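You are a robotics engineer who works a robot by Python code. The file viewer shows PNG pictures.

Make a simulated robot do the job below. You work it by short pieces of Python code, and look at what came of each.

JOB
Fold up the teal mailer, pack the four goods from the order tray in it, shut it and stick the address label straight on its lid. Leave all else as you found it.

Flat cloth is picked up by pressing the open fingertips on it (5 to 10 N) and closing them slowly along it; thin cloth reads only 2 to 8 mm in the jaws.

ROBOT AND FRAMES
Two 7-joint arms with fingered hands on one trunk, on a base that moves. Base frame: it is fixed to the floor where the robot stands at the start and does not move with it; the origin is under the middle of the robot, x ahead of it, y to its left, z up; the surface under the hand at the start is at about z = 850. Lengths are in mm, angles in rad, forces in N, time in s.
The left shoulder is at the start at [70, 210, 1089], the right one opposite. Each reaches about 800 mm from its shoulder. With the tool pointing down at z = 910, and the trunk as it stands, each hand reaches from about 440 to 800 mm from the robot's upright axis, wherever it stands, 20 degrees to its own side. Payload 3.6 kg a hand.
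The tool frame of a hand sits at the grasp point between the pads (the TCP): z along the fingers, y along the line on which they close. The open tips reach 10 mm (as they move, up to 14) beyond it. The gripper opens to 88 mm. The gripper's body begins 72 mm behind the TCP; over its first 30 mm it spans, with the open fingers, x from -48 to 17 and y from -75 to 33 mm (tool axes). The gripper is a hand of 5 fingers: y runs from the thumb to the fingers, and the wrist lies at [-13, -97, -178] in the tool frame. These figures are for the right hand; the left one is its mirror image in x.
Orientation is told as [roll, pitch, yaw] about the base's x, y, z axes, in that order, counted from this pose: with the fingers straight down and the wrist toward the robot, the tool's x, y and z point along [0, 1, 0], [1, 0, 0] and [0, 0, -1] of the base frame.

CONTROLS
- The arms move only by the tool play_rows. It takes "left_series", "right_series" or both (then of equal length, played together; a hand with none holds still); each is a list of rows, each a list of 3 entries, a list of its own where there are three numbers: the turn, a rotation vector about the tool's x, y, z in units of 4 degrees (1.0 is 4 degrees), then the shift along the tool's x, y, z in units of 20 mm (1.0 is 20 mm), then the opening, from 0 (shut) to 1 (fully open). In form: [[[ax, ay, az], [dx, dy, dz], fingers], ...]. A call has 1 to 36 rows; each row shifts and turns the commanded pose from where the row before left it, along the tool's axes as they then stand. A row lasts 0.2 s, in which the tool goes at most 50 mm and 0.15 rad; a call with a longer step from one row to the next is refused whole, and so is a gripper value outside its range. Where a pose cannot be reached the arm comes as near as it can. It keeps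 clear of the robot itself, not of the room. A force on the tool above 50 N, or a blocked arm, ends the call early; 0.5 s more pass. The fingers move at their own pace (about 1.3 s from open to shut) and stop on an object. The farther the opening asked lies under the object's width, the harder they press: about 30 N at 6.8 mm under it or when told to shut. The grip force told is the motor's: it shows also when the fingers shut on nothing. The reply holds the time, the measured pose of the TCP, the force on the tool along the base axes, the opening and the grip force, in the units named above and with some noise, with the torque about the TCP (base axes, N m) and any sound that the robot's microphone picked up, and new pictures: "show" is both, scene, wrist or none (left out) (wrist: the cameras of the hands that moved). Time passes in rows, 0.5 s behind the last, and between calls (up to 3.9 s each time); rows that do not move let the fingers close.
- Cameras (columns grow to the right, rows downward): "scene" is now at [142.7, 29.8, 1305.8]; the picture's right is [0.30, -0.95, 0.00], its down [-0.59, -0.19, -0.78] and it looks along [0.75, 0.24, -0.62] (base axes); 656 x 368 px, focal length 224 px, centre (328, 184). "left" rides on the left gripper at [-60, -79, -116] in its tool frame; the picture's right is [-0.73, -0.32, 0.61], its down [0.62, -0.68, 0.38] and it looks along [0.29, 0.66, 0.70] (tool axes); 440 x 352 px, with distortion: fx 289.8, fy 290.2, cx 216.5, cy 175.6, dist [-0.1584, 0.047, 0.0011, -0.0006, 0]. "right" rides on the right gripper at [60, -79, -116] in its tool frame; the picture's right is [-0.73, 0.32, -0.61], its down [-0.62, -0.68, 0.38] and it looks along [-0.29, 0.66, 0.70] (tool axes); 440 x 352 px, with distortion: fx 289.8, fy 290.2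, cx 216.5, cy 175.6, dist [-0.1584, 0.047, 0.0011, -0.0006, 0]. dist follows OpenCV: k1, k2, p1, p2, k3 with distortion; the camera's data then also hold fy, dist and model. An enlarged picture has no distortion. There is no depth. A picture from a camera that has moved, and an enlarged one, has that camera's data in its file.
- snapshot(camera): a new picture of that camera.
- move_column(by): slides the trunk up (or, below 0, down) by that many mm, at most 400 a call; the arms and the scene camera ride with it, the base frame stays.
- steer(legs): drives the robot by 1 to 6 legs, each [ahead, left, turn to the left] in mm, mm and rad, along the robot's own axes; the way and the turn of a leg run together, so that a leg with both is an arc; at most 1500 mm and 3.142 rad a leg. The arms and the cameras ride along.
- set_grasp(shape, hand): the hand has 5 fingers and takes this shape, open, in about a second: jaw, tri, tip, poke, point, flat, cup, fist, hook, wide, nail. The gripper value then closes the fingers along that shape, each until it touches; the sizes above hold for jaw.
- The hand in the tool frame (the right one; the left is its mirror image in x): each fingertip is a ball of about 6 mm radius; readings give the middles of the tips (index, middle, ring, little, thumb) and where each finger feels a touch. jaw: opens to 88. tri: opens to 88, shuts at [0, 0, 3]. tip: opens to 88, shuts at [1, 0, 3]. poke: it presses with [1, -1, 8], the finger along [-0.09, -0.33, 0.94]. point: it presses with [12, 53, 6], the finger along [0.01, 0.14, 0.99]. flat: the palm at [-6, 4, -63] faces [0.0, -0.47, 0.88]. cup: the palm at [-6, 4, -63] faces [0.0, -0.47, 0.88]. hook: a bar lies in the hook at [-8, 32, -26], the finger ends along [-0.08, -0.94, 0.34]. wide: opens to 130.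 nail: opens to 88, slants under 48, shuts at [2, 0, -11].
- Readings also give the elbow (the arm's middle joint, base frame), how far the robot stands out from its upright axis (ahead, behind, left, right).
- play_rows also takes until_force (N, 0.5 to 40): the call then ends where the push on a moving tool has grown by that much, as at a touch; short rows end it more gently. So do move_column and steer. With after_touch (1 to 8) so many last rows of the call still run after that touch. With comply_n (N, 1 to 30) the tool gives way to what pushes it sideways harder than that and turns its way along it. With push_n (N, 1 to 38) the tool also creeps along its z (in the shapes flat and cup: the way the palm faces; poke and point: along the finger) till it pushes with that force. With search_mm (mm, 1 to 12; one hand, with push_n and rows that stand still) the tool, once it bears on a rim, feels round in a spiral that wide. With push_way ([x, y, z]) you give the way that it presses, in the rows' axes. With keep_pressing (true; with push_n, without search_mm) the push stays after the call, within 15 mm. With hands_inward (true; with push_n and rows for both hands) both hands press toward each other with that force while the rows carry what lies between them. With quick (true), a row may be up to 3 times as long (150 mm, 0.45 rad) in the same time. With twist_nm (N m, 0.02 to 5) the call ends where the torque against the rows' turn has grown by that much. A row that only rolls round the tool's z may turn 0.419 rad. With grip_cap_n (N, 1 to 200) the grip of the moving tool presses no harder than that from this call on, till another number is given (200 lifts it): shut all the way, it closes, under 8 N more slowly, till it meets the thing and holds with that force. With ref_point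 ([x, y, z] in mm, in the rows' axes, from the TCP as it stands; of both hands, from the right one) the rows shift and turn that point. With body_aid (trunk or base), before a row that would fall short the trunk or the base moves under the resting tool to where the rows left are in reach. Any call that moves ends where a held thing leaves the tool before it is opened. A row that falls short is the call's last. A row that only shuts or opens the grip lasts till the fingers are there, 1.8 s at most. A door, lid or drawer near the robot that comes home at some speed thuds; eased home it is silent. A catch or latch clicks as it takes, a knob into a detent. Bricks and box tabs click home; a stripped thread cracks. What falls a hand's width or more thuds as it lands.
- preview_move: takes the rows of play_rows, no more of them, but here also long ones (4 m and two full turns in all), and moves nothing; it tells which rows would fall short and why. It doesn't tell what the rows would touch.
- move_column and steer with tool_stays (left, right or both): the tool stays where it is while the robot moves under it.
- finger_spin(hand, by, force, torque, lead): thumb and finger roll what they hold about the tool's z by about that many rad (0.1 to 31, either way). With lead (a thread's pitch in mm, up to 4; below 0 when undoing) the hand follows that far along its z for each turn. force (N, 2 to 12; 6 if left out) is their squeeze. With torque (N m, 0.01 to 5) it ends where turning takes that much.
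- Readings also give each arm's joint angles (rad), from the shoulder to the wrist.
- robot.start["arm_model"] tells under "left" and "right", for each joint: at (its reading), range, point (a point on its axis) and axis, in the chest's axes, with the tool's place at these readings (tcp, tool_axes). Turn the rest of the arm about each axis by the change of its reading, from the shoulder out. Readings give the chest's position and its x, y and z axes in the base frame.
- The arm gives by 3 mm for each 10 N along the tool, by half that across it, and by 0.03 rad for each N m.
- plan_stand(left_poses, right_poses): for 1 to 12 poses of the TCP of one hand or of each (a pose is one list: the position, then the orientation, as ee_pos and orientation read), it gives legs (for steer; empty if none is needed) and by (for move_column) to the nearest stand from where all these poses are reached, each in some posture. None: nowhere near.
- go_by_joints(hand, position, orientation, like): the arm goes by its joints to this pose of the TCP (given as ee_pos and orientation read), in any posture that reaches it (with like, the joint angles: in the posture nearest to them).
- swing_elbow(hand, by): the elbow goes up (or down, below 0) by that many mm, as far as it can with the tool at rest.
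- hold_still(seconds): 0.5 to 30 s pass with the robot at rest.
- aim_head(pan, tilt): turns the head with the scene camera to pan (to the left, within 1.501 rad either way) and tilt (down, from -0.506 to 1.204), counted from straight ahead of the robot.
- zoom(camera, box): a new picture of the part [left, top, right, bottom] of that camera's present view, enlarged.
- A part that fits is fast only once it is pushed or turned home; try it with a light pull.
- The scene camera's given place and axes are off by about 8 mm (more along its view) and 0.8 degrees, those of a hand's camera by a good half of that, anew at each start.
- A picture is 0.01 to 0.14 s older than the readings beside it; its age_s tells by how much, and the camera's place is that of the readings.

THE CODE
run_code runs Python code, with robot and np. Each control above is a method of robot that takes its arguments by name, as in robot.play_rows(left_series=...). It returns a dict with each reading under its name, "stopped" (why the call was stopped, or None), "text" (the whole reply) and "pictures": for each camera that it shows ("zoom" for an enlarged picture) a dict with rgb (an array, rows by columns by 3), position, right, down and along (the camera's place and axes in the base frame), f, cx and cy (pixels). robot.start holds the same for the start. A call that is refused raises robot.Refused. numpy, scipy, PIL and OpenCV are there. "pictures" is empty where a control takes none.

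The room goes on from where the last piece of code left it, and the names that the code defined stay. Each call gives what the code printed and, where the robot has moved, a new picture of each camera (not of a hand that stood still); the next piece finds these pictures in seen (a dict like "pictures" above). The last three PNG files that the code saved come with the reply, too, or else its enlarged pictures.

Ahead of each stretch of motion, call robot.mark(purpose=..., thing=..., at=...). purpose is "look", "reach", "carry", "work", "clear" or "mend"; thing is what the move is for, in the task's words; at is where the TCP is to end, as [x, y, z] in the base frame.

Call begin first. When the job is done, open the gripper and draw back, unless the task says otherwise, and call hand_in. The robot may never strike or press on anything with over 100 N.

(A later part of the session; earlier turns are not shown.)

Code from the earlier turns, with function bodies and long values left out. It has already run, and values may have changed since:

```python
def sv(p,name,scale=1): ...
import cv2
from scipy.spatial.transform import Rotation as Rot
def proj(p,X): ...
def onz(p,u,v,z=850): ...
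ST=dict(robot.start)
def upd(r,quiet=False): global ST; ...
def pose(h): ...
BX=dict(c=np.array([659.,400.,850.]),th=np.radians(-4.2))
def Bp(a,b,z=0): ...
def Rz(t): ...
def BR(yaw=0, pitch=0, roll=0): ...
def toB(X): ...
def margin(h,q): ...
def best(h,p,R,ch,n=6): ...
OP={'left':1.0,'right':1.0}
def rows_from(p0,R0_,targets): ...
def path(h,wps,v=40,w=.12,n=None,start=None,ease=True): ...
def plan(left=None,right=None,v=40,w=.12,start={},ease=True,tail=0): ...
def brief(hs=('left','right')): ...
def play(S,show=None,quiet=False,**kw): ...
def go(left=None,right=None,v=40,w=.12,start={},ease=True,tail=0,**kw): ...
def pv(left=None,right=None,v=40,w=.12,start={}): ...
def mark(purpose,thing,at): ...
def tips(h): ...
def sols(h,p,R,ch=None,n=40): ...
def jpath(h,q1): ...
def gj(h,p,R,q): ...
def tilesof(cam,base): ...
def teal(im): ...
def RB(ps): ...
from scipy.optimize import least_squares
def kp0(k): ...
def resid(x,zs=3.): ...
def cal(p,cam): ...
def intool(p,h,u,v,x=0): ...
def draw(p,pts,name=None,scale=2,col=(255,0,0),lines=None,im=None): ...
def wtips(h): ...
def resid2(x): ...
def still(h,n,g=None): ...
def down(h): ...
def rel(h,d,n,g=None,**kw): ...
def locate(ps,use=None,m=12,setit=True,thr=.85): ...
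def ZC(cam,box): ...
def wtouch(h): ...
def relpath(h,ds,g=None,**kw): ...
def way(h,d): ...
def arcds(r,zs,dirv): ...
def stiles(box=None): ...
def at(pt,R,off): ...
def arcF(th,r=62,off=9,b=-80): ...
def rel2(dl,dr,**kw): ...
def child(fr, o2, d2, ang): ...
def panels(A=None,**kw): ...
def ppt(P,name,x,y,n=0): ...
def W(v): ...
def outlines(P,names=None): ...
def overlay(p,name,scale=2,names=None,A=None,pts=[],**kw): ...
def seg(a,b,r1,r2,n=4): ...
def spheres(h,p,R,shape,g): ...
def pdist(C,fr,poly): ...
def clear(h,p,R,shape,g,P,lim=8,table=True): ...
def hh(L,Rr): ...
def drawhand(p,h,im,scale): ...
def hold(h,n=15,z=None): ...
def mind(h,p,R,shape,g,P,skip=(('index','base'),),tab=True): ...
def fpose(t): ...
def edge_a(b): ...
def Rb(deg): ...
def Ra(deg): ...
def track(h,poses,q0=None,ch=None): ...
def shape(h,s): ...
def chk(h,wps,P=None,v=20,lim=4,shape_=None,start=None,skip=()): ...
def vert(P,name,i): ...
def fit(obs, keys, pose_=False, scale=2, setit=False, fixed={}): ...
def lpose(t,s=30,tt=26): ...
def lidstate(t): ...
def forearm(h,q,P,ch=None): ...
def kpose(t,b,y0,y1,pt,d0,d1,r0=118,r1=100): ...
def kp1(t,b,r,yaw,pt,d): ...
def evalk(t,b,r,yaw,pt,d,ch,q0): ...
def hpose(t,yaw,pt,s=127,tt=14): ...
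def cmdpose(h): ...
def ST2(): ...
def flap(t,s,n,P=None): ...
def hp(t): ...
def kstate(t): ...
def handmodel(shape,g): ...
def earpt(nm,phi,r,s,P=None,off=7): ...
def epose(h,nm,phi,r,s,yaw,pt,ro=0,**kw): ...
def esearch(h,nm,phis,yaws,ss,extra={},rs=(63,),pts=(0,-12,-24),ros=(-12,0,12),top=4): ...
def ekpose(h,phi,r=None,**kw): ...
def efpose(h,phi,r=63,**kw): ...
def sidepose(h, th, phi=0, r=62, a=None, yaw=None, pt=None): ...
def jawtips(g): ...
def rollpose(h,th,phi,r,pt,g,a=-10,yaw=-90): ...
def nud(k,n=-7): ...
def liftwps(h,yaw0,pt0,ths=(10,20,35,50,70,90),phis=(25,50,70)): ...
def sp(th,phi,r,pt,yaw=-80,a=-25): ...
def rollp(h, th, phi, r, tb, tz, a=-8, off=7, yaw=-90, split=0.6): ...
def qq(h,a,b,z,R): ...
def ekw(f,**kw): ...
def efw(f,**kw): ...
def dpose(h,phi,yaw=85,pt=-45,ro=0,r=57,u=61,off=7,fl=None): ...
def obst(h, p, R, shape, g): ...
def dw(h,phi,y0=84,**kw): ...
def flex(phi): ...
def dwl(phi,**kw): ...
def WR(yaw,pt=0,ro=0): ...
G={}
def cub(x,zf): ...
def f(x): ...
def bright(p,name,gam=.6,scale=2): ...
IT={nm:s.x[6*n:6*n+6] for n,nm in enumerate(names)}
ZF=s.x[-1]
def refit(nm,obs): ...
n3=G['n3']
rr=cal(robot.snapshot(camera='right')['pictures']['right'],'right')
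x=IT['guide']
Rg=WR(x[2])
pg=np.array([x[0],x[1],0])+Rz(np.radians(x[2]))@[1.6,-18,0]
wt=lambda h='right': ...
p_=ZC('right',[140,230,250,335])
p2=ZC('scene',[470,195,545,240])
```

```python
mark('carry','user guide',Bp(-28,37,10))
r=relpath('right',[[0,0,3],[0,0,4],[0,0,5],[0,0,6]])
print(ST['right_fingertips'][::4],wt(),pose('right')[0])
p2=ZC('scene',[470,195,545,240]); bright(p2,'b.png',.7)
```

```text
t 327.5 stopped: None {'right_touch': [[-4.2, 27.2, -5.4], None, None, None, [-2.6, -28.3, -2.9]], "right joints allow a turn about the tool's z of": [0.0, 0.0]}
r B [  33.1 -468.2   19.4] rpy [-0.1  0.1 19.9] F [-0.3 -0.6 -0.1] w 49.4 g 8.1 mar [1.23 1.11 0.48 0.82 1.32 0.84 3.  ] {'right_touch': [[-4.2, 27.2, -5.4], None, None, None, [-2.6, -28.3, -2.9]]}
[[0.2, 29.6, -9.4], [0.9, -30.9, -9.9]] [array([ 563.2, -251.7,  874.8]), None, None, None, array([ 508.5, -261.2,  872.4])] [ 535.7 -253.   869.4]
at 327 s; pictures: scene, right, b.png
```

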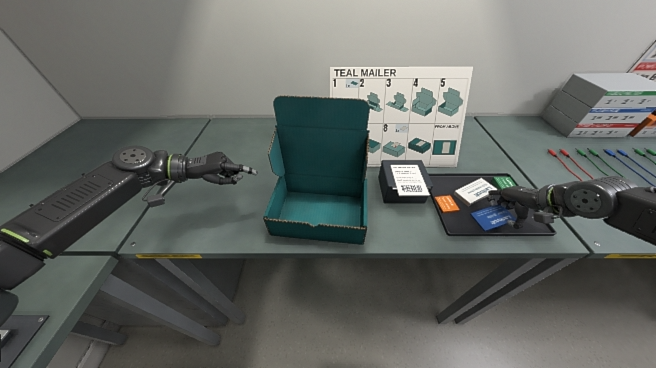

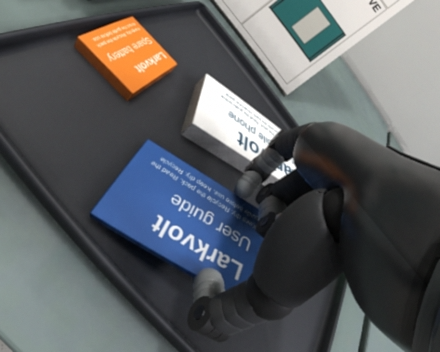

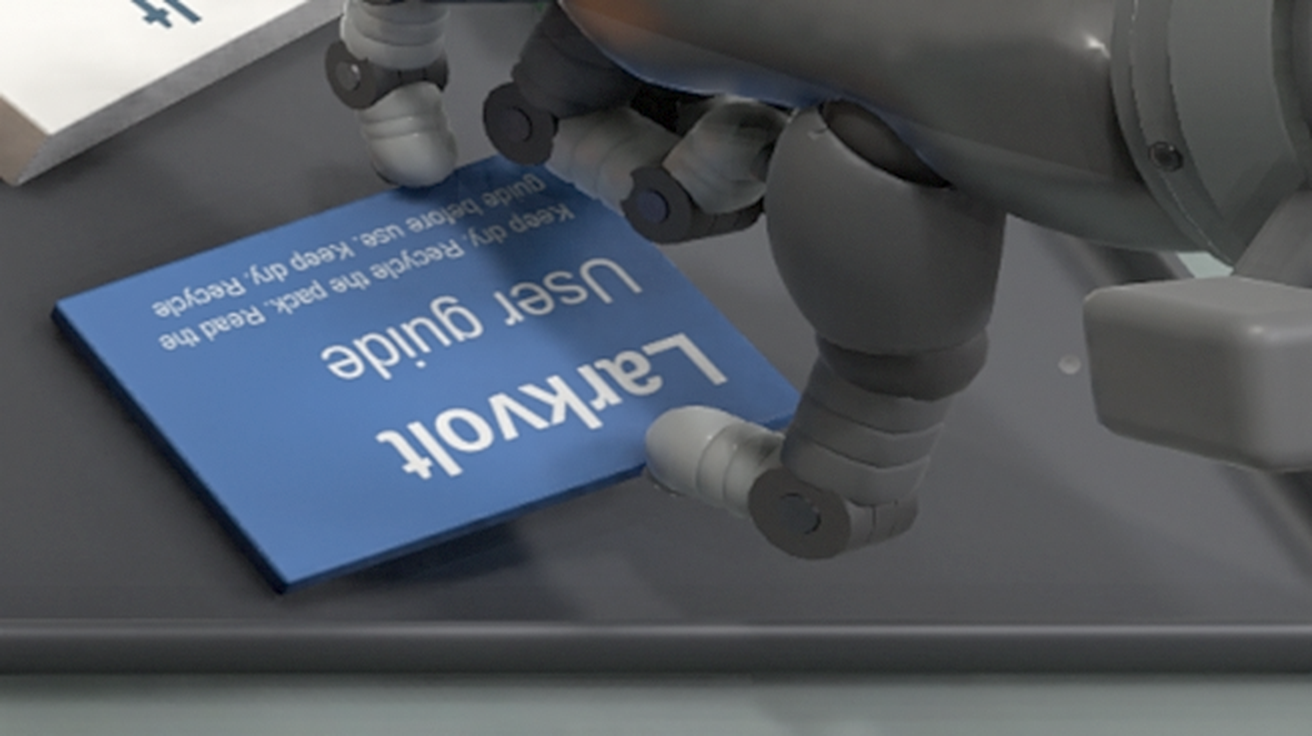

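```python
def held(nm,obs,x0):
    # 6-dof fit of a block; returns centre, rotation
    D=IT[nm][3:]
    def f(y):
        R=Rot.from_euler('xyz',y[3:],degrees=True).as_matrix(); r=[]
        for p,u,v,k in obs:
            X=y[:3]+R@(np.array([k[0],k[1],2*k[2]-1])*D/2); r+=list((proj(p,X)-np.array([u,v])/2)*((X-p['position'])@p['along'])/p['f'])
        return np.array(r)
    s=least_squares(f,x0,loss='soft_l1'); print(nm,s.x.round(1),np.linalg.norm(f(s.x).reshape(-1,2),axis=1).round(1)); return s.x
rr=cal(robot.snapshot(camera='right')['pictures']['right'],'right')
held('guide',[(p2,58,302,(1,1,1)),(p2,288,587,(-1,1,1)),(rr,300,281,(1,1,1)),(rr,183,424,(-1,1,1)),(p2,510,152,(1,-1,1))][:4],[531,-236,868,-10,0,11])
r=relpath('right',[[0,2,4],[0,4,6],[0,4,6]])
print(ST['right_fingertips'][::4],wt(),pose('right')[0])
p2=ZC('scene',[470,190,545,235]); bright(p2,'b.png',.7)
rr=cal(robot.snapshot(camera='right')['pictures']['right'],'right'); sv(rr,'a.png',2)
```

```text
guide [ 532.5 -235.   874.5  -27.    -1.1   10.4] [0.3 0.5 0.3 0.2]
t 328.4 stopped: None {'right_touch': [[-3.7, 26.9, -5.7], None, None, None, [-2.8, -28.6, -2.8]], "right joints allow a turn about the tool's z of": [1.92, -1.396]}
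r B [  30.9 -460.6   34.8] rpy [-0.1  0.1 19.9] F [ 0.7  0.9 -0.9] w 49.4 g 8.5 mar [1.21 1.1  0.5  0.78 1.36 0.79 2.96] {'right_touch': [[-3.7, 26.9, -5.7], None, None, None, [-2.8, -28.6, -2.8]]}
[[0.2, 29.6, -9.4], [-0.1, -31.4, -10.4]] [array([ 561.7, -243.5,  890.5]), None, None, None, array([ 507.2, -253.7,  887.6])] [ 534.6 -245.2  884.8]
at 328 s; pictures: scene, right, b.png, a.png
```

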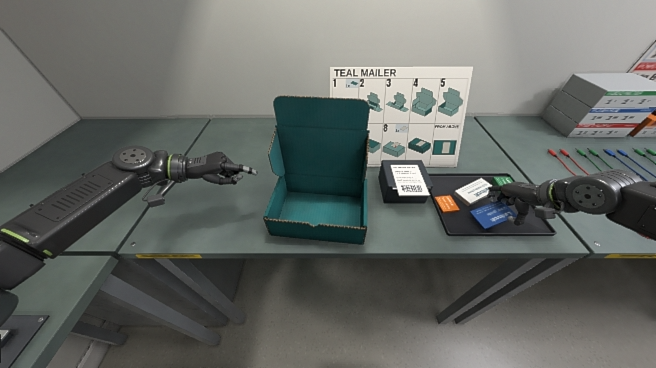

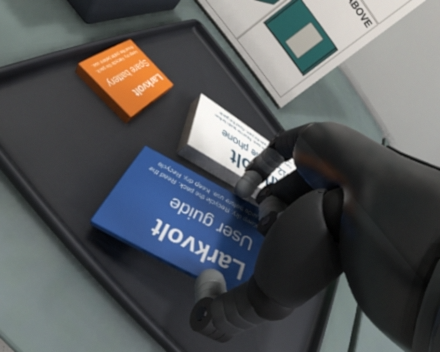

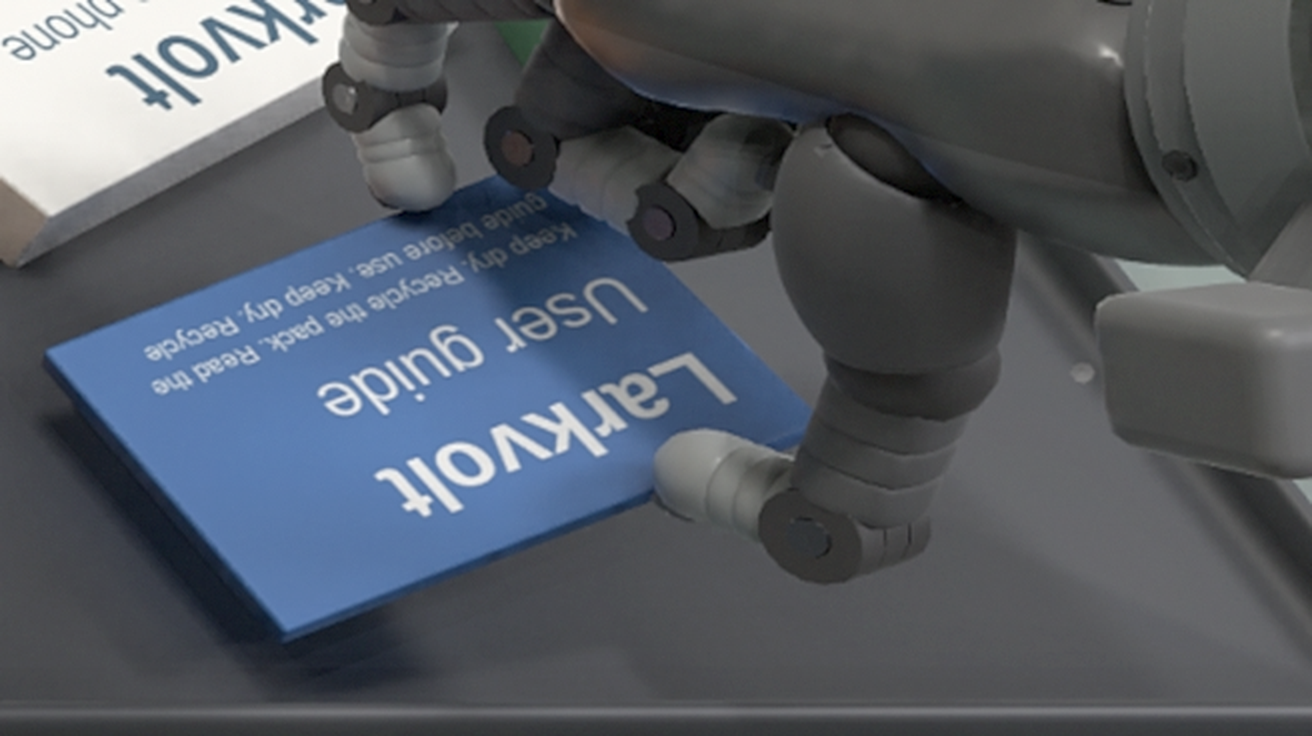

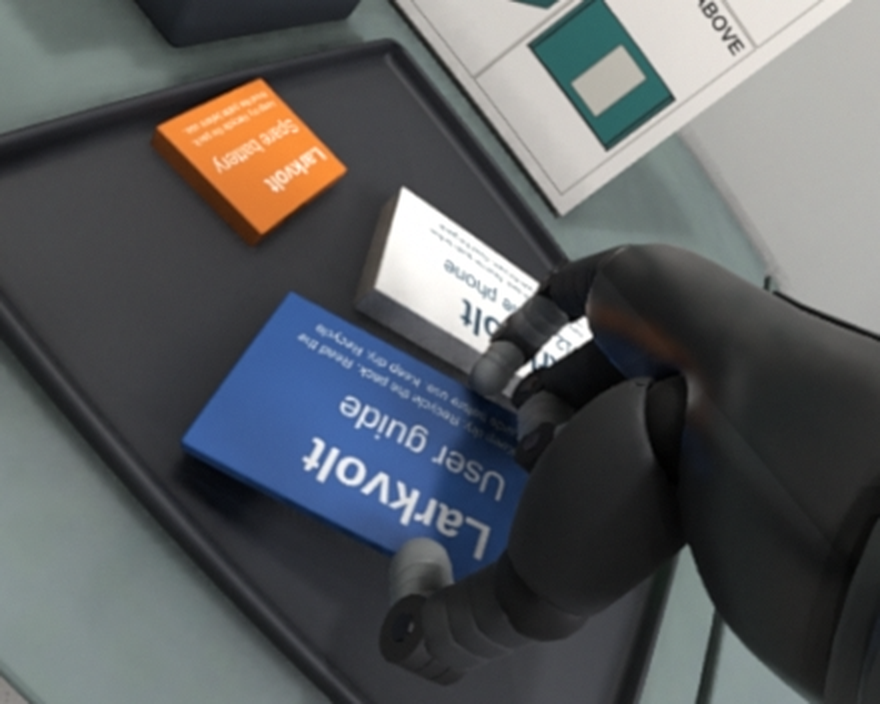

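```python
rr2=cal(robot.snapshot(camera='right')['pictures']['right'],'right'); sv(rr2,'a.png',2)
y=held('guide',[(p2,47,355,(1,1,1)),(p2,284,637,(-1,1,1)),(rr,291,294,(1,1,1)),(rr,184,444,(-1,1,1)),(p2,655,492,(-1,-.43,1)),(p2,400,214,(1,-.4,1))],[531,-228,880,-20,0,11])
z=ZC('scene',[225,85,445,265]); overlay(z,'b.png')
P=panels()
for a,b in[(-28,32),(-25,32),(-22,32)]:
  for pt in(0,4):
    R=BR(0,pt); p=Bp(a,b,7); print(a,b,pt,clear('right',p,R,'nail',.62,P,12,table=False),track('right',[(p,R)],q0=np.array([1.75,.7,-2.2,1.9,-.6,.1,1.7]))[0])
```

```text
guide [ 532.5 -229.   879.4  -17.7   -2.1   12.5] [0.5 0.4 0.7 0.3 1.7 0.7]
-28 32 0 [('thumb', 'base', 7), ('thumb', 'f', -7), ('thumb2', 'f', -11), ('index', 'base', 7)] [(0.23, 6, 0, 0.0)]
-28 32 4 [('thumb', 'base', 9), ('thumb', 'f', -7), ('thumb2', 'f', -13), ('index', 'base', 5)] [(0.3, 6, 0, 0.0)]
-25 32 0 [('thumb', 'base', 7), ('thumb', 'f', -8), ('thumb2', 'f', -14), ('index', 'base', 7)] [(0.23, 6, 0, 0.0)]
-25 32 4 [('thumb', 'base', 9), ('thumb', 'f', -9), ('thumb2', 'f', -10), ('index', 'base', 5)] [(0.31, 6, 0, 0.0)]
-22 32 0 [('thumb', 'base', 7), ('thumb', 'f', -8), ('thumb2', 'f', -11), ('index', 'base', 7)] [(0.24, 6, 0, 0.0)]
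-22 32 4 [('thumb', 'base', 9), ('thumb', 'f', -6), ('thumb2', 'f', -7), ('index', 'base', 5)] [(0.31, 6, 0, 0.0)]
at 328 s; pictures: a.png, b.png
```

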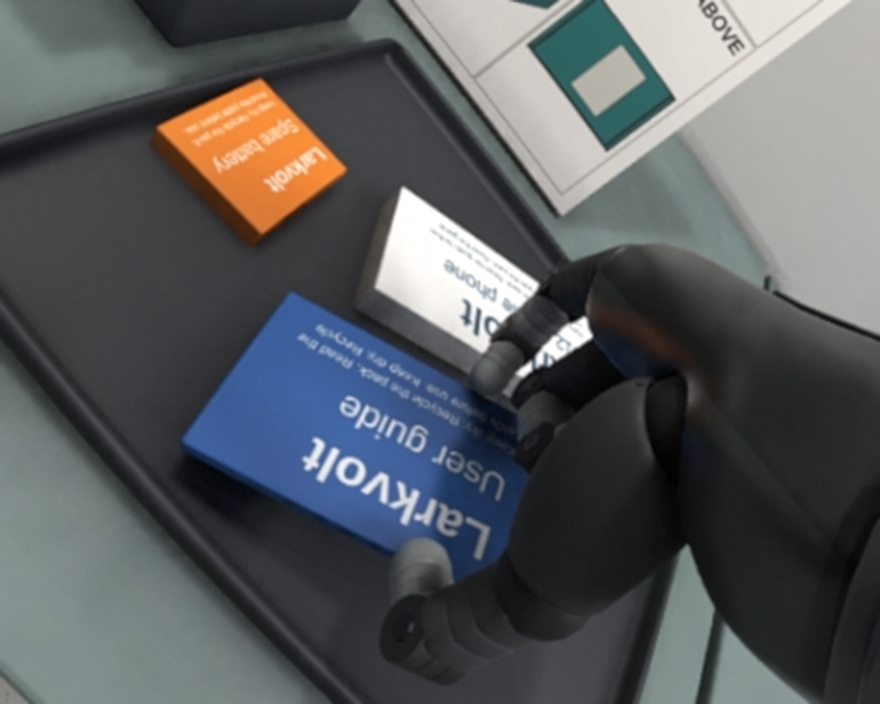

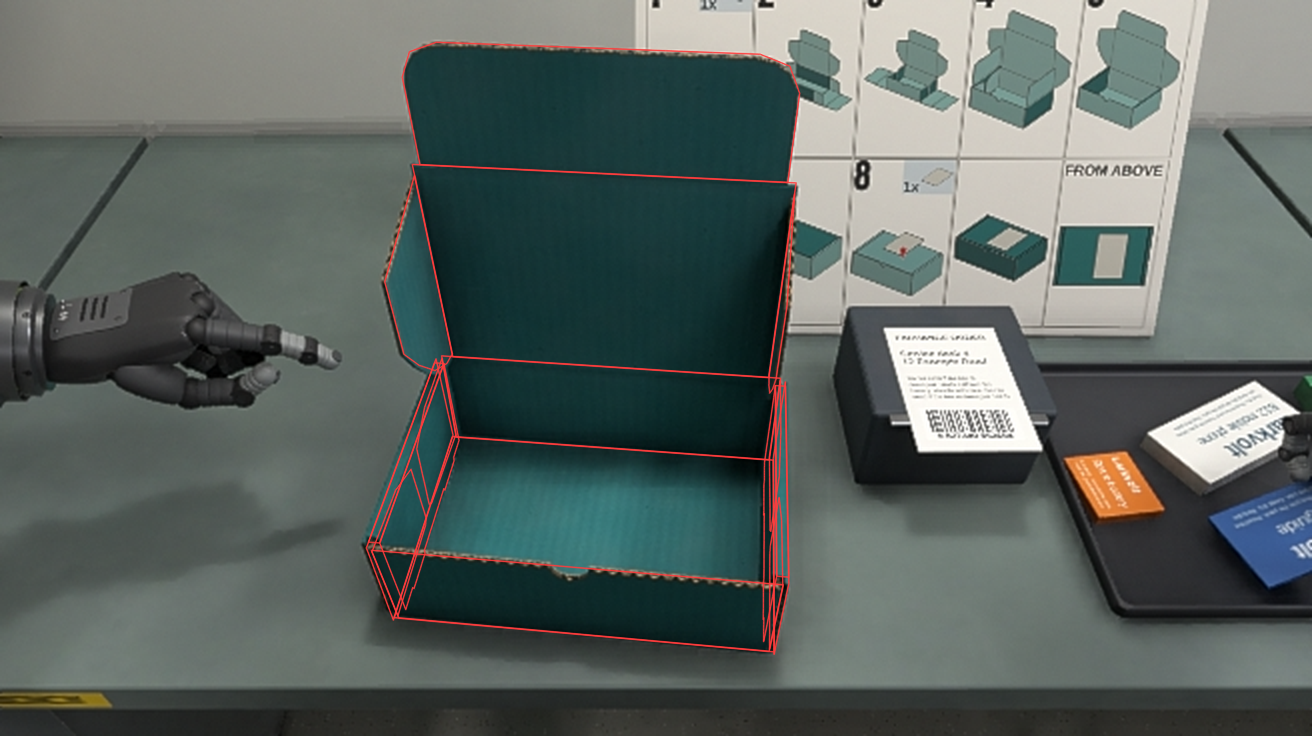

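```python
pp=Bp(2,42,6); Rp=BR(0,0)
car=[(np.array([520,-200,925.]),WR(12)),(np.array([508,-90,965.]),WR(15,-2)),(Bp(-68,-120,122),BR(22,-3)),(Bp(-52,-30,122),BR(14,-2)),(Bp(-6,34,112),BR(3)),(pp+[0,0,60],Rp),(pp+[0,0,26],Rp)]
OP['right']=.56; T=chk('right',car+[(pp,Rp)],v=12,lim=8); OP['right']=.4
print(min(min(obst('right',t[0],t[1],'nail',.56).values()) for t in T), min(hh((*pose('left'),'point',1.),(t[0],t[1],'nail',.56))[0] for t in T))
print(clear('right',pp,Rp,'nail',.68,panels(),14,table=False))
r=pv(right=car+[(pp,Rp)],v=30)
```

```text
right 56 [(55, [('thumb', 'base', 8), ('index', 'base', 8)])]
44 81
[('thumb', 'base', 4), ('thumb2', 'f', 13), ('index', 'base', 4)]
23 rows: every row is in reach
right fingertips at the last pose, as now bent (base frame): [[610.0, 253.0, 867.0], [578.0, 251.0, 906.0], [574.0, 237.0, 912.0], [573.0, 227.0, 916.0], [551.0, 262.0, 867.0]]
at 328 s; pictures: scene
```

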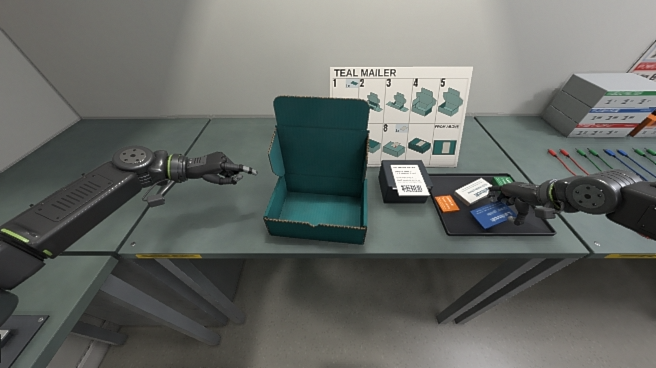

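```python
mark('carry','user guide',pp)
r=go(right=car,v=30)
z=ZC('scene',[255,170,385,255]); overlay(z,'b.png',names=['base'])
rr=cal(robot.snapshot(camera='right')['pictures']['right'],'right'); sv(rr,'a.png',2)
```

```text
t 331.8 stopped: stopped in row 15 (right hand): the held thing left the tool; the commanded pose is now the measured one {"right joints allow a turn about the tool's z of": [2.269, -2.967], 'stopped in row 15 (right hand)': 'the held thing left the tool; the commanded pose is now the measured one'}
r B [ -65.8 -118.   126.3] rpy [ 0.3 -2.9 21. ] F [-1.1 -0.7  0.2] w 30.0 g 8.1 mar [1.13 1.19 0.69 0.15 1.96 0.18 1.5 ] {}
at 332 s; pictures: scene, right, b.png, a.png
```

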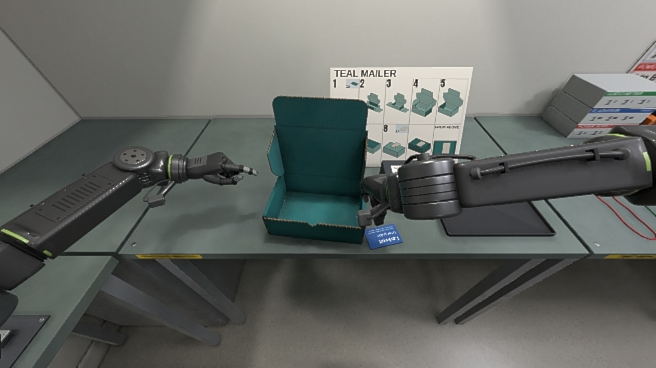

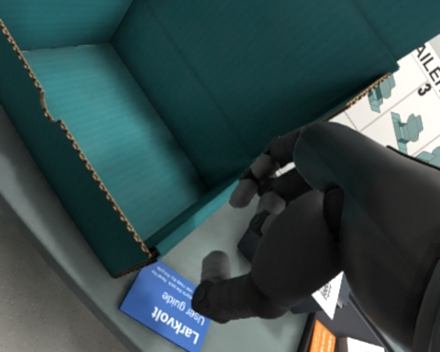

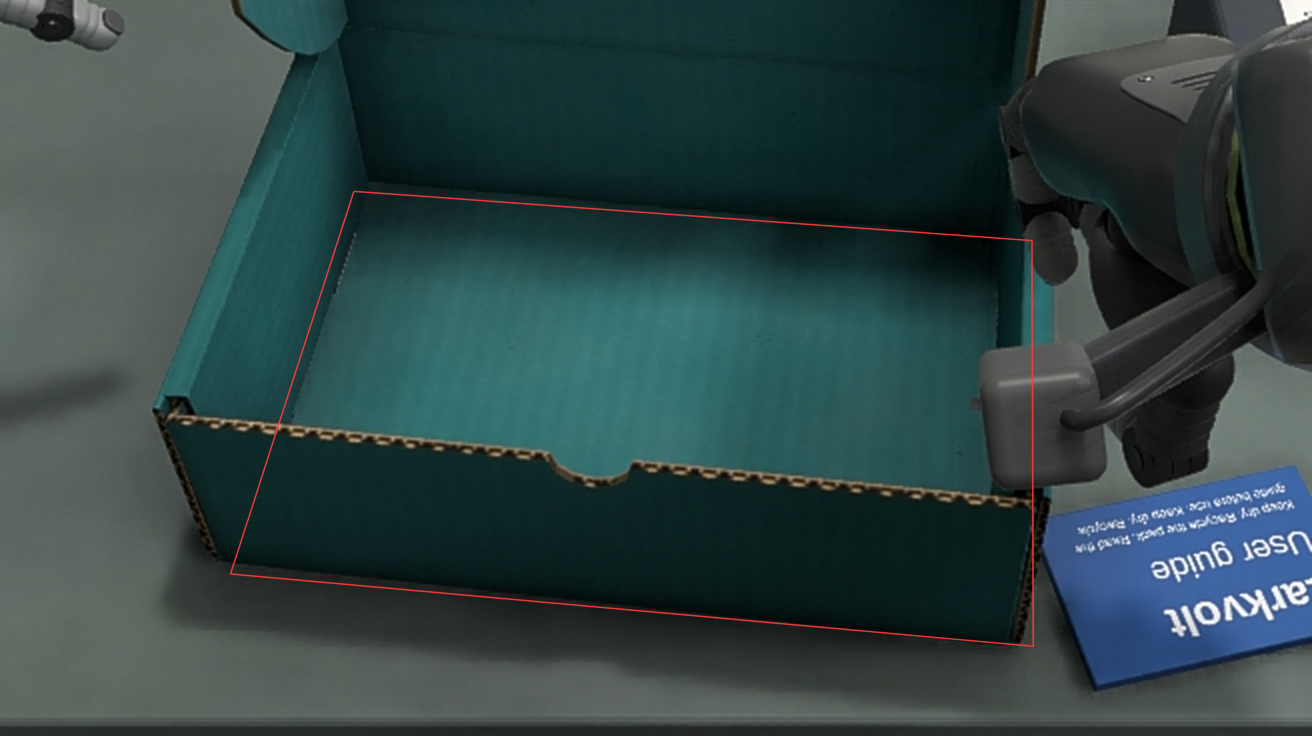

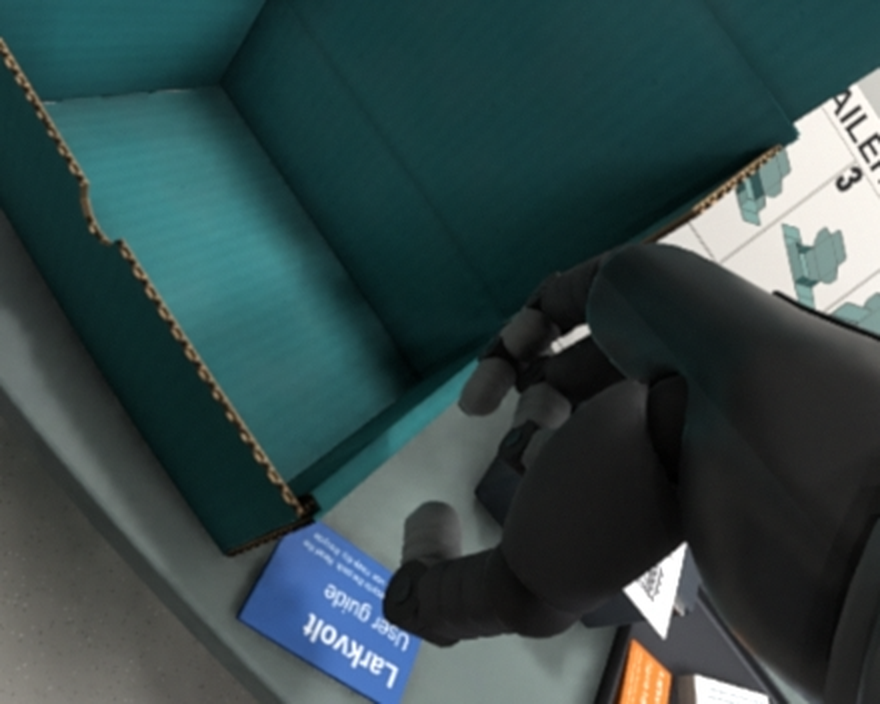

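```python
print(r['text'][-900:])
g1=ZC('scene',[345,205,425,262]); sv(g1,'a.png',2)
g2=ZC('right',[105,245,235,350]); bright(g2,'b.png',.7)
pz=ZC('scene',[225,85,445,265]); overlay(pz,'c.png')
```

```text
]
right_ee_pos: [488.8, 107.9, 976.3]
right_orientation: [0.005, -0.05, 0.22]
right_force: [-1.2, -0.5, 0.2]
right_ft_torque: [0.04, 0.01, 0.02]
right_grip_width: 30.0
right_grasp_force: 8.1
right_shape: nail
right_fingertips: [[0.3, 19.7, -11.2], [-7.3, -3.1, -40.7], [-21.3, -5.9, -47.7], [-29.4, -7.1, -53.7], [0.5, -21.0, -11.6]]
right_joint angles: [1.833, 0.784, -1.873, 2.365, 0.906, -1.23, 1.497]
right_elbow: [339.5, -210.0, 1207.8]
right joints allow a turn about the tool's z of: [2.269, -2.967]
trunk travel left (down, up): [-693.0, 247.0]
robot x, y, heading: [58.5, 205.1, -0.031]
stands out: [584.0, 267.0, 534.0, 478.0]
chest position: [55.4, 205.1, 1156.1]
chest axes: [[0.9994, -0.0351, -0.002], [0.0351, 0.9994, 0.0012], [0.002, -0.0013, 1.0]]
head pan, tilt: [-0.002, 0.799]
stopped in row 15 (right hand): the held thing left the tool; the commanded pose is now the measured one
at 332 s; pictures: a.png, b.png, c.png
```

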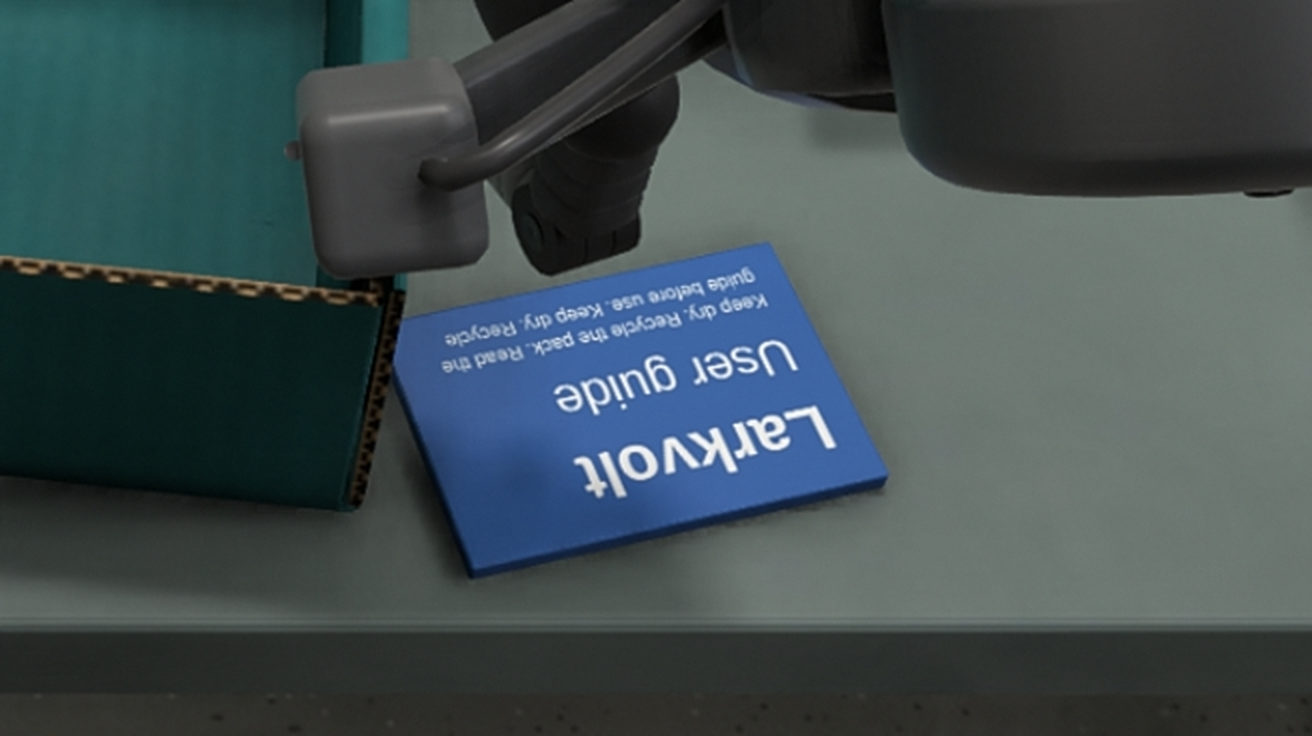

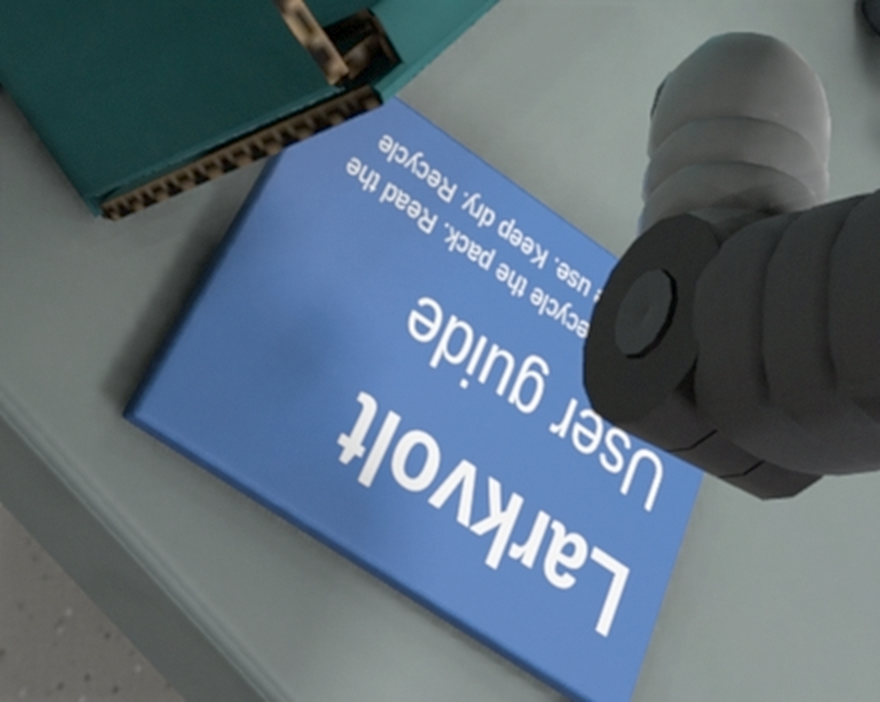

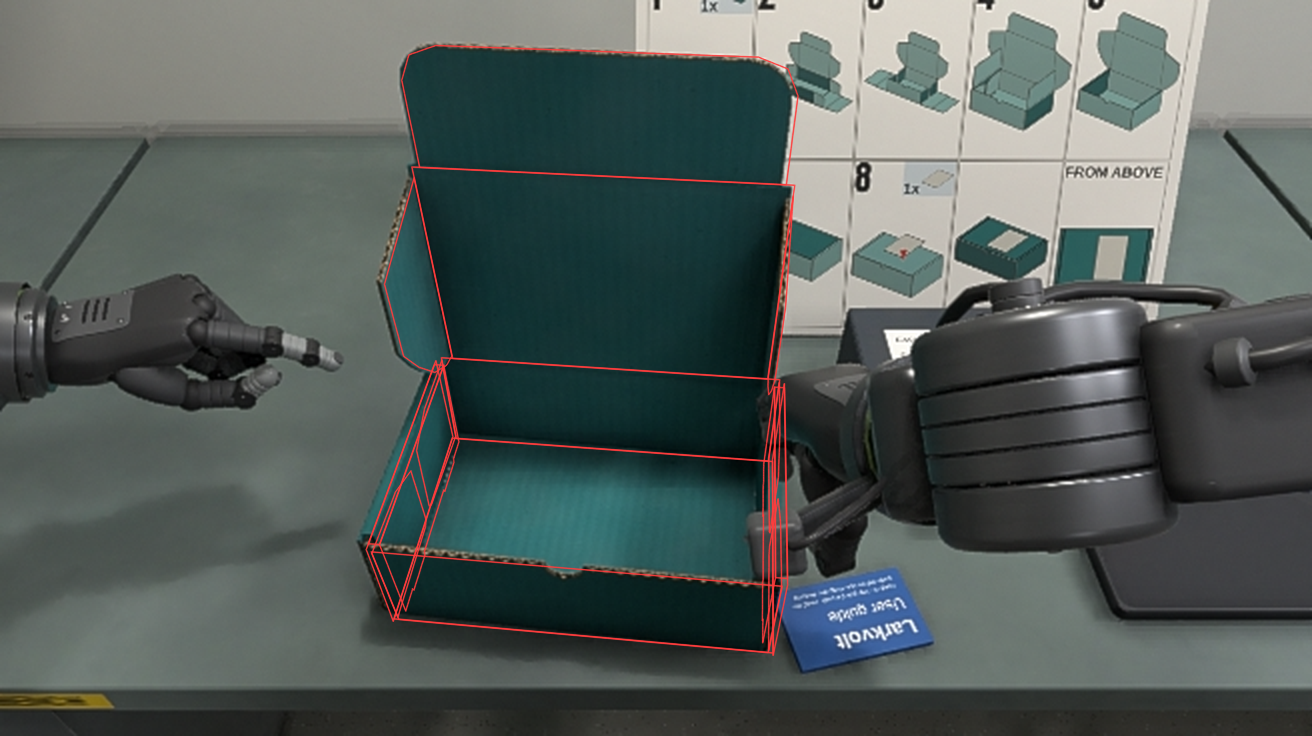

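```python
obs=[(pz,378,281,'dL',5),(pz,410,165,'lid',(149.5,107)),(pz,790,185,'lid',(149.5,-107)),(pz,364,543,'f',(76.7,-114.8)),(g1,385,300,'f',(76.7,114.8)),(pz,390,613,'f',(0,-114.8)),(g1,343,510,'f',(0,114.8))]
x=fit(obs,['lid'],pose_=True,setit=True); print(BX,np.degrees(BX['th']))
ZT=ZF; ZF=850.; IT['guide'][:3]=[497,45,12]
refit('guide',[(g1,768,243,(1,-1,1)),(g1,887,477,(-1,-1,1)),(g1,476,569,(-1,1,1)),(g2,128,411,(-1,1,1)),(g1,885,489,(-1,-1,0))]); ZF=ZT
x=IT['guide']; Rg=WR(x[2]); pg=np.array([x[0],x[1],854.2])+Rz(np.radians(x[2]))@[.5,0,0]
e=[onz(g1,u/2,v/2,850) for u,v in[(100,624),(1200,624)]]; print('edge',e,'thumb',pg+Rg@[0,-37,0])
app=[(np.r_[pg[:2]+[-4,14],950],WR(x[2]+2,-1),.68),(pg+[0,0,50],Rg,.68),(pg+[0,0,9],Rg,.68)]
OP['right']=.34; T=chk('right',app+[(pg,Rg,.68)],v=10,lim=7); print(obst('right',pg,Rg,'nail',.68))
pp=Bp(2,58,4.5); Rp=BR(0,0)
car=[(pg+[8,-4,30],Rg),(pg+[6,-3,80],Rg),(Bp(-68,-150,100),BR(19)),(Bp(-66,-100,104),BR(17)),(Bp(-50,-30,104),BR(12)),(Bp(-4,46,96),BR(2)),(pp+[0,0,50],Rp),(pp+[0,0,12],Rp)]
OP['right']=.56; T=chk('right',car,v=12,lim=7,start=(pg,Rg)); OP['right']=.34
r=pv(right=app+[(pg,Rg,.68)]+car,v=25)
```

```text
{'lid': 4.9} pose [ 1.66  3.44 -0.98] res mm [1.  0.8 0.5 1.3 1.1 1.6 1. ]
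{'c': array([573.16, 218.2 , 850.  ]), 'th': np.float64(-0.16313748081102392)} -9.347089130868124
guide [498.7  57.9  10.6  54.6  84.3   4. ] [0.2 0.4 0.6 0.2 0.3]
edge [array([458.31, 164.65, 850.  ]), array([449.05, -39.21, 850.  ])] thumb [462.79  51.18 854.2 ]
right 16 [(15, [('thumb', 'table', 5), ('index', 'table', 5)])]
{'disp': 28, 'card': 203}
right 36 []
24 rows: every row is in reach
right fingertips at the last pose, as now bent (base frame): [[604.0, 272.0, 876.0], [580.0, 268.0, 906.0], [575.0, 255.0, 913.0], [573.0, 246.0, 918.0], [564.0, 279.0, 877.0]]
at 332 s; pictures: scene
```

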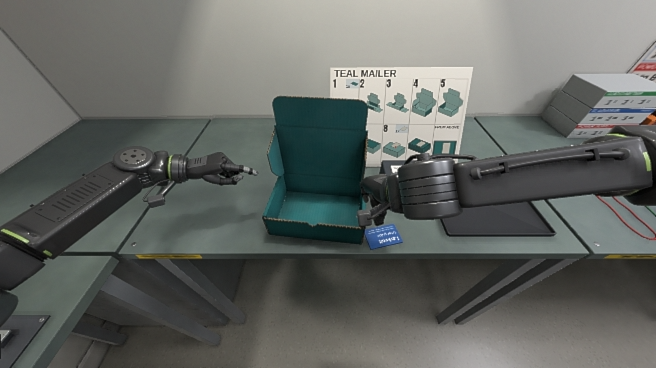

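```python
mark('mend','user guide',pg)
r=go(right=app,v=24,grip_cap_n=200); print(pose('right')[0],pg)
p,R=pose('right')
r=go(right=[(pg+[0,0,-6],Rg)],v=3,ease=False,until_force=3,quiet=True)
print([t.round(1) for t in wtips('right')][::4],wt(),pose('right')[0])
r=relpath('right',[[0,0,-2.2],[0,0,-2],[0,0,-1.6],[0,0,0]],g=[.68,.4,.4,.4],grip_cap_n=6)
print(ST['right_fingertips'][::4],[t.round(1) for t in wtips('right')][::4],wt(),pose('right')[0])
p_=ZC('right',[140,230,250,335]); bright(p_,'a.png',.7)
```

```text
t 333.8 stopped: None {"right joints allow a turn about the tool's z of": [1.92, -0.698]}
r B [ -46.8 -170.5   11.3] rpy [-0.3  0.1 20. ] F [0.1 0.  0. ] w 59.7 g 0.0 mar [1.4  1.29 0.56 0.27 2.27 0.34 1.53] {}
[499.3  57.6 861.3] [499.16  57.99 854.2 ]
[array([534.8,  66.3, 856.4]), array([464.2,  52.4, 856.7])] [] [499.8  59.1 852.8]
t 336.8 stopped: None {'right_touch': [[-2.5, 27.4, -3.7], None, None, None, [-1.7, -28.1, -4.4]], "right joints allow a turn about the tool's z of": [1.92, -0.698]}
r B [ -47.2 -168.9    0.4] rpy [ 0.2 -0.3 20.1] F [-0.7 -0.7  5.5] w 50.0 g 6.0 mar [1.44 1.28 0.55 0.3  2.32 0.36 1.51] {'right_touch': [[-2.5, 27.4, -3.7], None, None, None, [-1.7, -28.1, -4.4]]}
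[[-0.4, 29.1, -9.9], [-0.2, -31.0, -9.9]] [array([527.8,  64.2, 860.4]), array([468.7,  53.2, 860.1])] [array([526.6,  61.9, 854.2]), None, None, None, array([471.9,  52.3, 854.7])] [499.2  59.2 850.4]
at 337 s; pictures: scene, right, a.png
```

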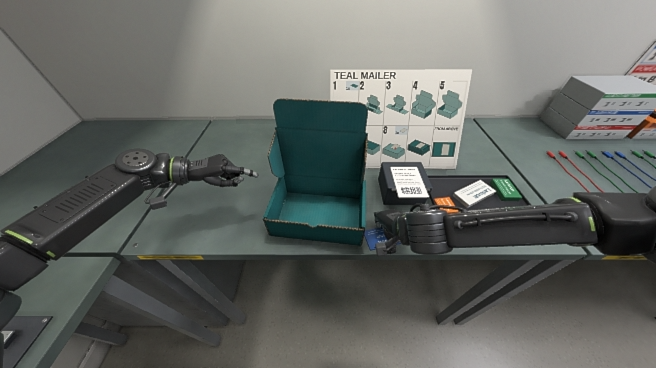

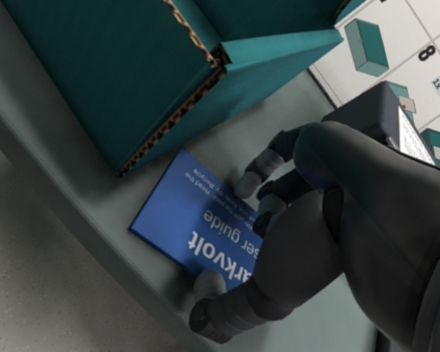

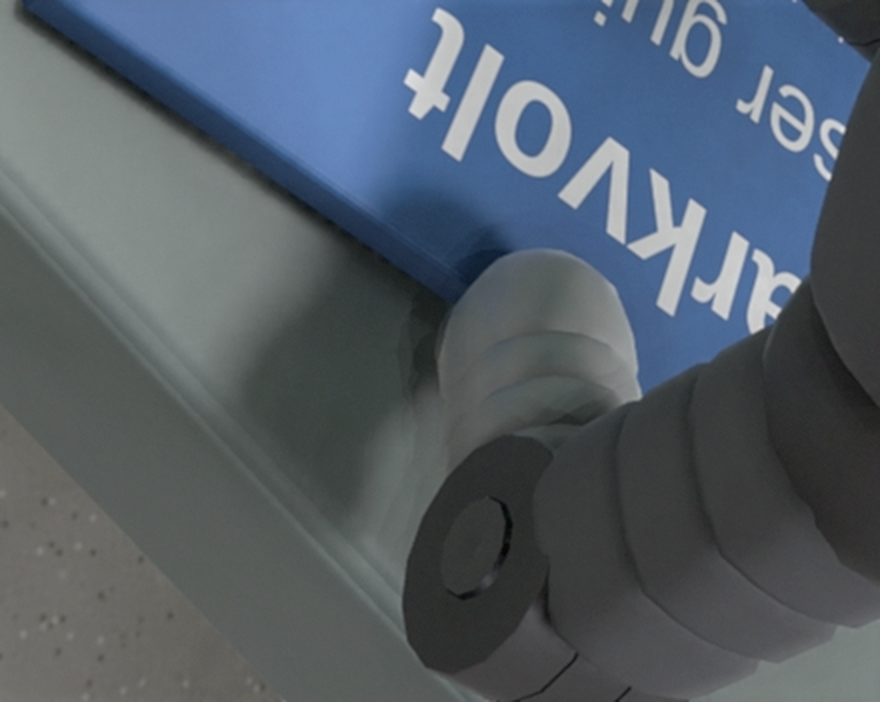

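```python
mark('mend','user guide',pp)
r=relpath('right',[[0,0,3],[.5,-1,4],[1,-1.5,5],[1,-1.5,4]])
print(ST['right_fingertips'][::4],wt(),pose('right')[0])
a1=ZC('right',[115,140,265,300]); 
r=upd(robot.hold_still(seconds=2)); print(ST['right_grip_width'],ST['right_grasp_force'],ST['right_fingertips'][::4],r.get('right_touch'))
a2=ZC('right',[115,140,265,300]); bright(a1,'a.png',.7); bright(a2,'b.png',.7)
A=cv2.cvtColor(a1['rgb'],cv2.COLOR_RGB2GRAY).astype(np.float32); B=cv2.cvtColor(a2['rgb'],cv2.COLOR_RGB2GRAY).astype(np.float32)
print(cv2.phaseCorrelate(A[120:280,130:290],B[120:280,130:290]),cv2.phaseCorrelate(A[150:250,40:140],B[150:250,40:140]))
```

```text
t 338.7 stopped: None {'right_touch': [[-4.1, 27.0, -3.0], None, None, None, [-3.0, -27.9, -2.9]], "right joints allow a turn about the tool's z of": [1.92, -0.698]}
r B [ -44.7 -172.5   13.5] rpy [ 0.2 -0.2 20.1] F [-0.9 -0.8 -0.8] w 50.4 g 6.4 mar [1.41 1.3  0.56 0.28 2.28 0.36 1.54] {'right_touch': [[-4.1, 27.0, -3.0], None, None, None, [-3.0, -27.9, -2.9]]}
[[-0.4, 29.1, -9.9], [-0.2, -31.0, -9.9]] [array([528.3,  56.3, 866.6]), None, None, None, array([474.2,  47.1, 866.3])] [501.   55.3 863.5]
50.4 6.0 [[-0.4, 29.1, -9.9], [-0.2, -31.0, -9.9]] [[-4.2, 26.7, -2.7], None, None, None, [-3.3, -28.1, -3.3]]
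((-0.03845221427644674, 0.00409583711733319), 0.9756211671233177) ((0.005664628391038207, 0.09348785360347733), 1.0042827786445618)
at 341 s; pictures: scene, right, a.png, b.png
```

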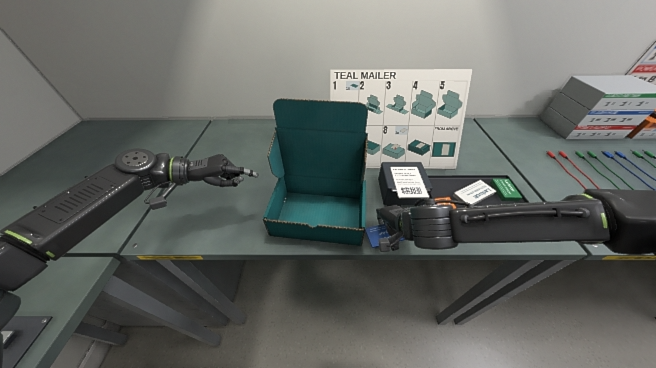

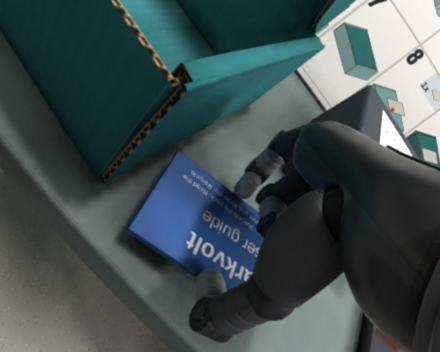

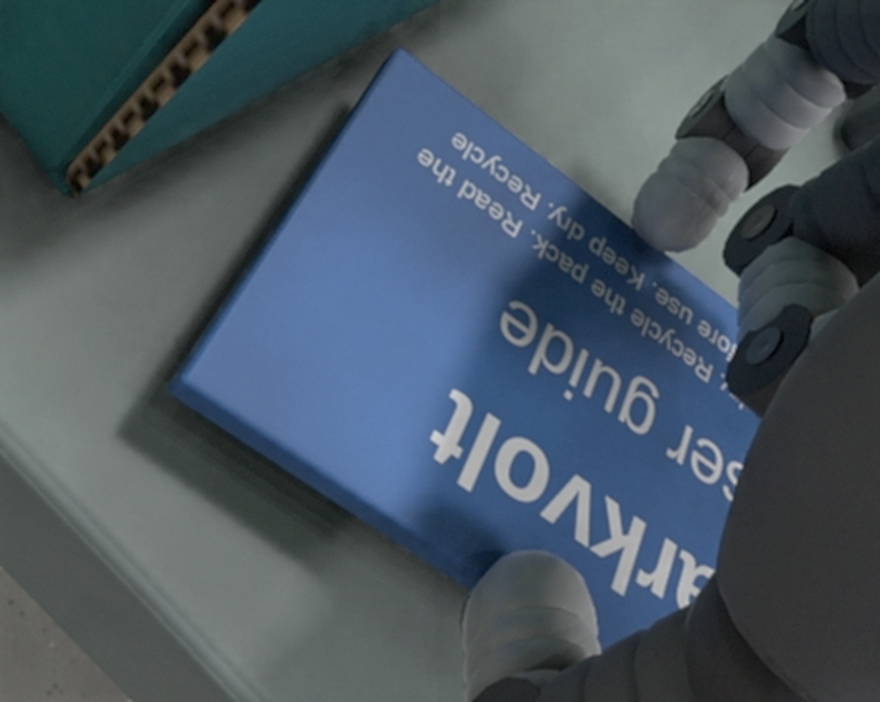

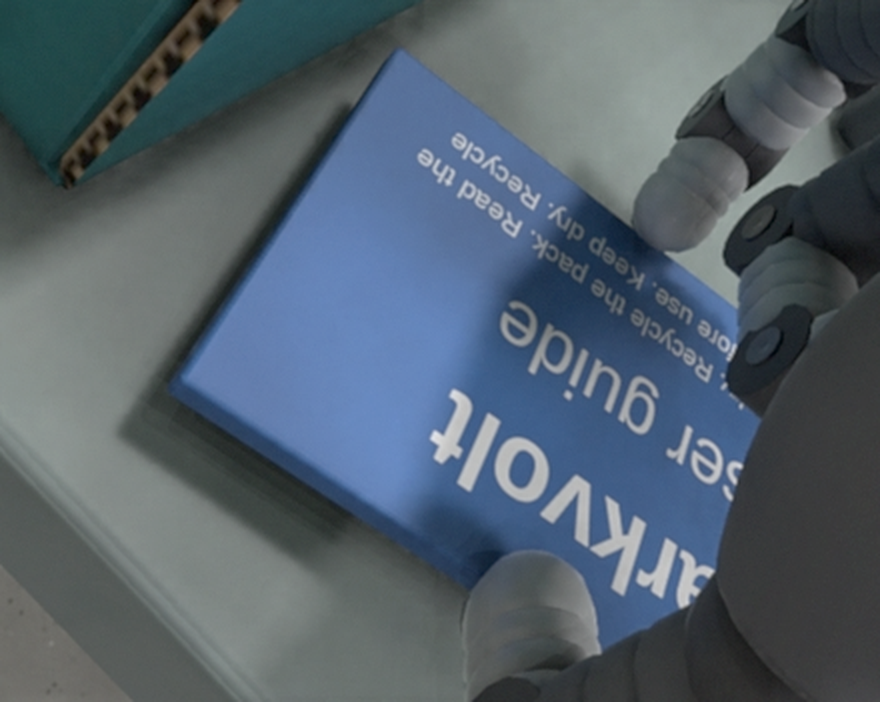

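```python
p,R=pose('right'); b0=toB(p)
car=[(Bp(b0[0]+1,b0[1]-2,40),R),(Bp(-50,-173,84),R),(Bp(-64,-148,101),BR(19)),(Bp(-64,-100,102),BR(17)),(Bp(-46,-30,102),BR(12)),(Bp(-4,44,92),BR(2)),(pp+[0,0,50],Rp),(pp+[0,0,10],Rp)]
OP['right']=.56; T=chk('right',car,v=12,lim=7); OP['right']=.4
r=go(right=car,v=16,w=.06)
rr=cal(robot.snapshot(camera='right')['pictures']['right'],'right'); overlay(rr,'a.png',names=['base'])
```

```text
right 34 []
t 346.5 stopped: None {'right_touch': [[-4.0, 27.4, -4.0], None, None, None, [-3.0, -27.4, -3.5]], "right joints allow a turn about the tool's z of": [0.698, -1.047]}
r B [ 2.5 58.9 13.9] rpy [-0.   0.1  0.3] F [ 0.4  0.5 -0.2] w 50.0 g 5.6 mar [1.33 0.38 0.55 1.01 1.88 0.17 1.13] {'right_touch': [[-4.0, 27.4, -4.0], None, None, None, [-3.0, -27.4, -3.5]]}
at 346 s; pictures: scene, right, a.png
```

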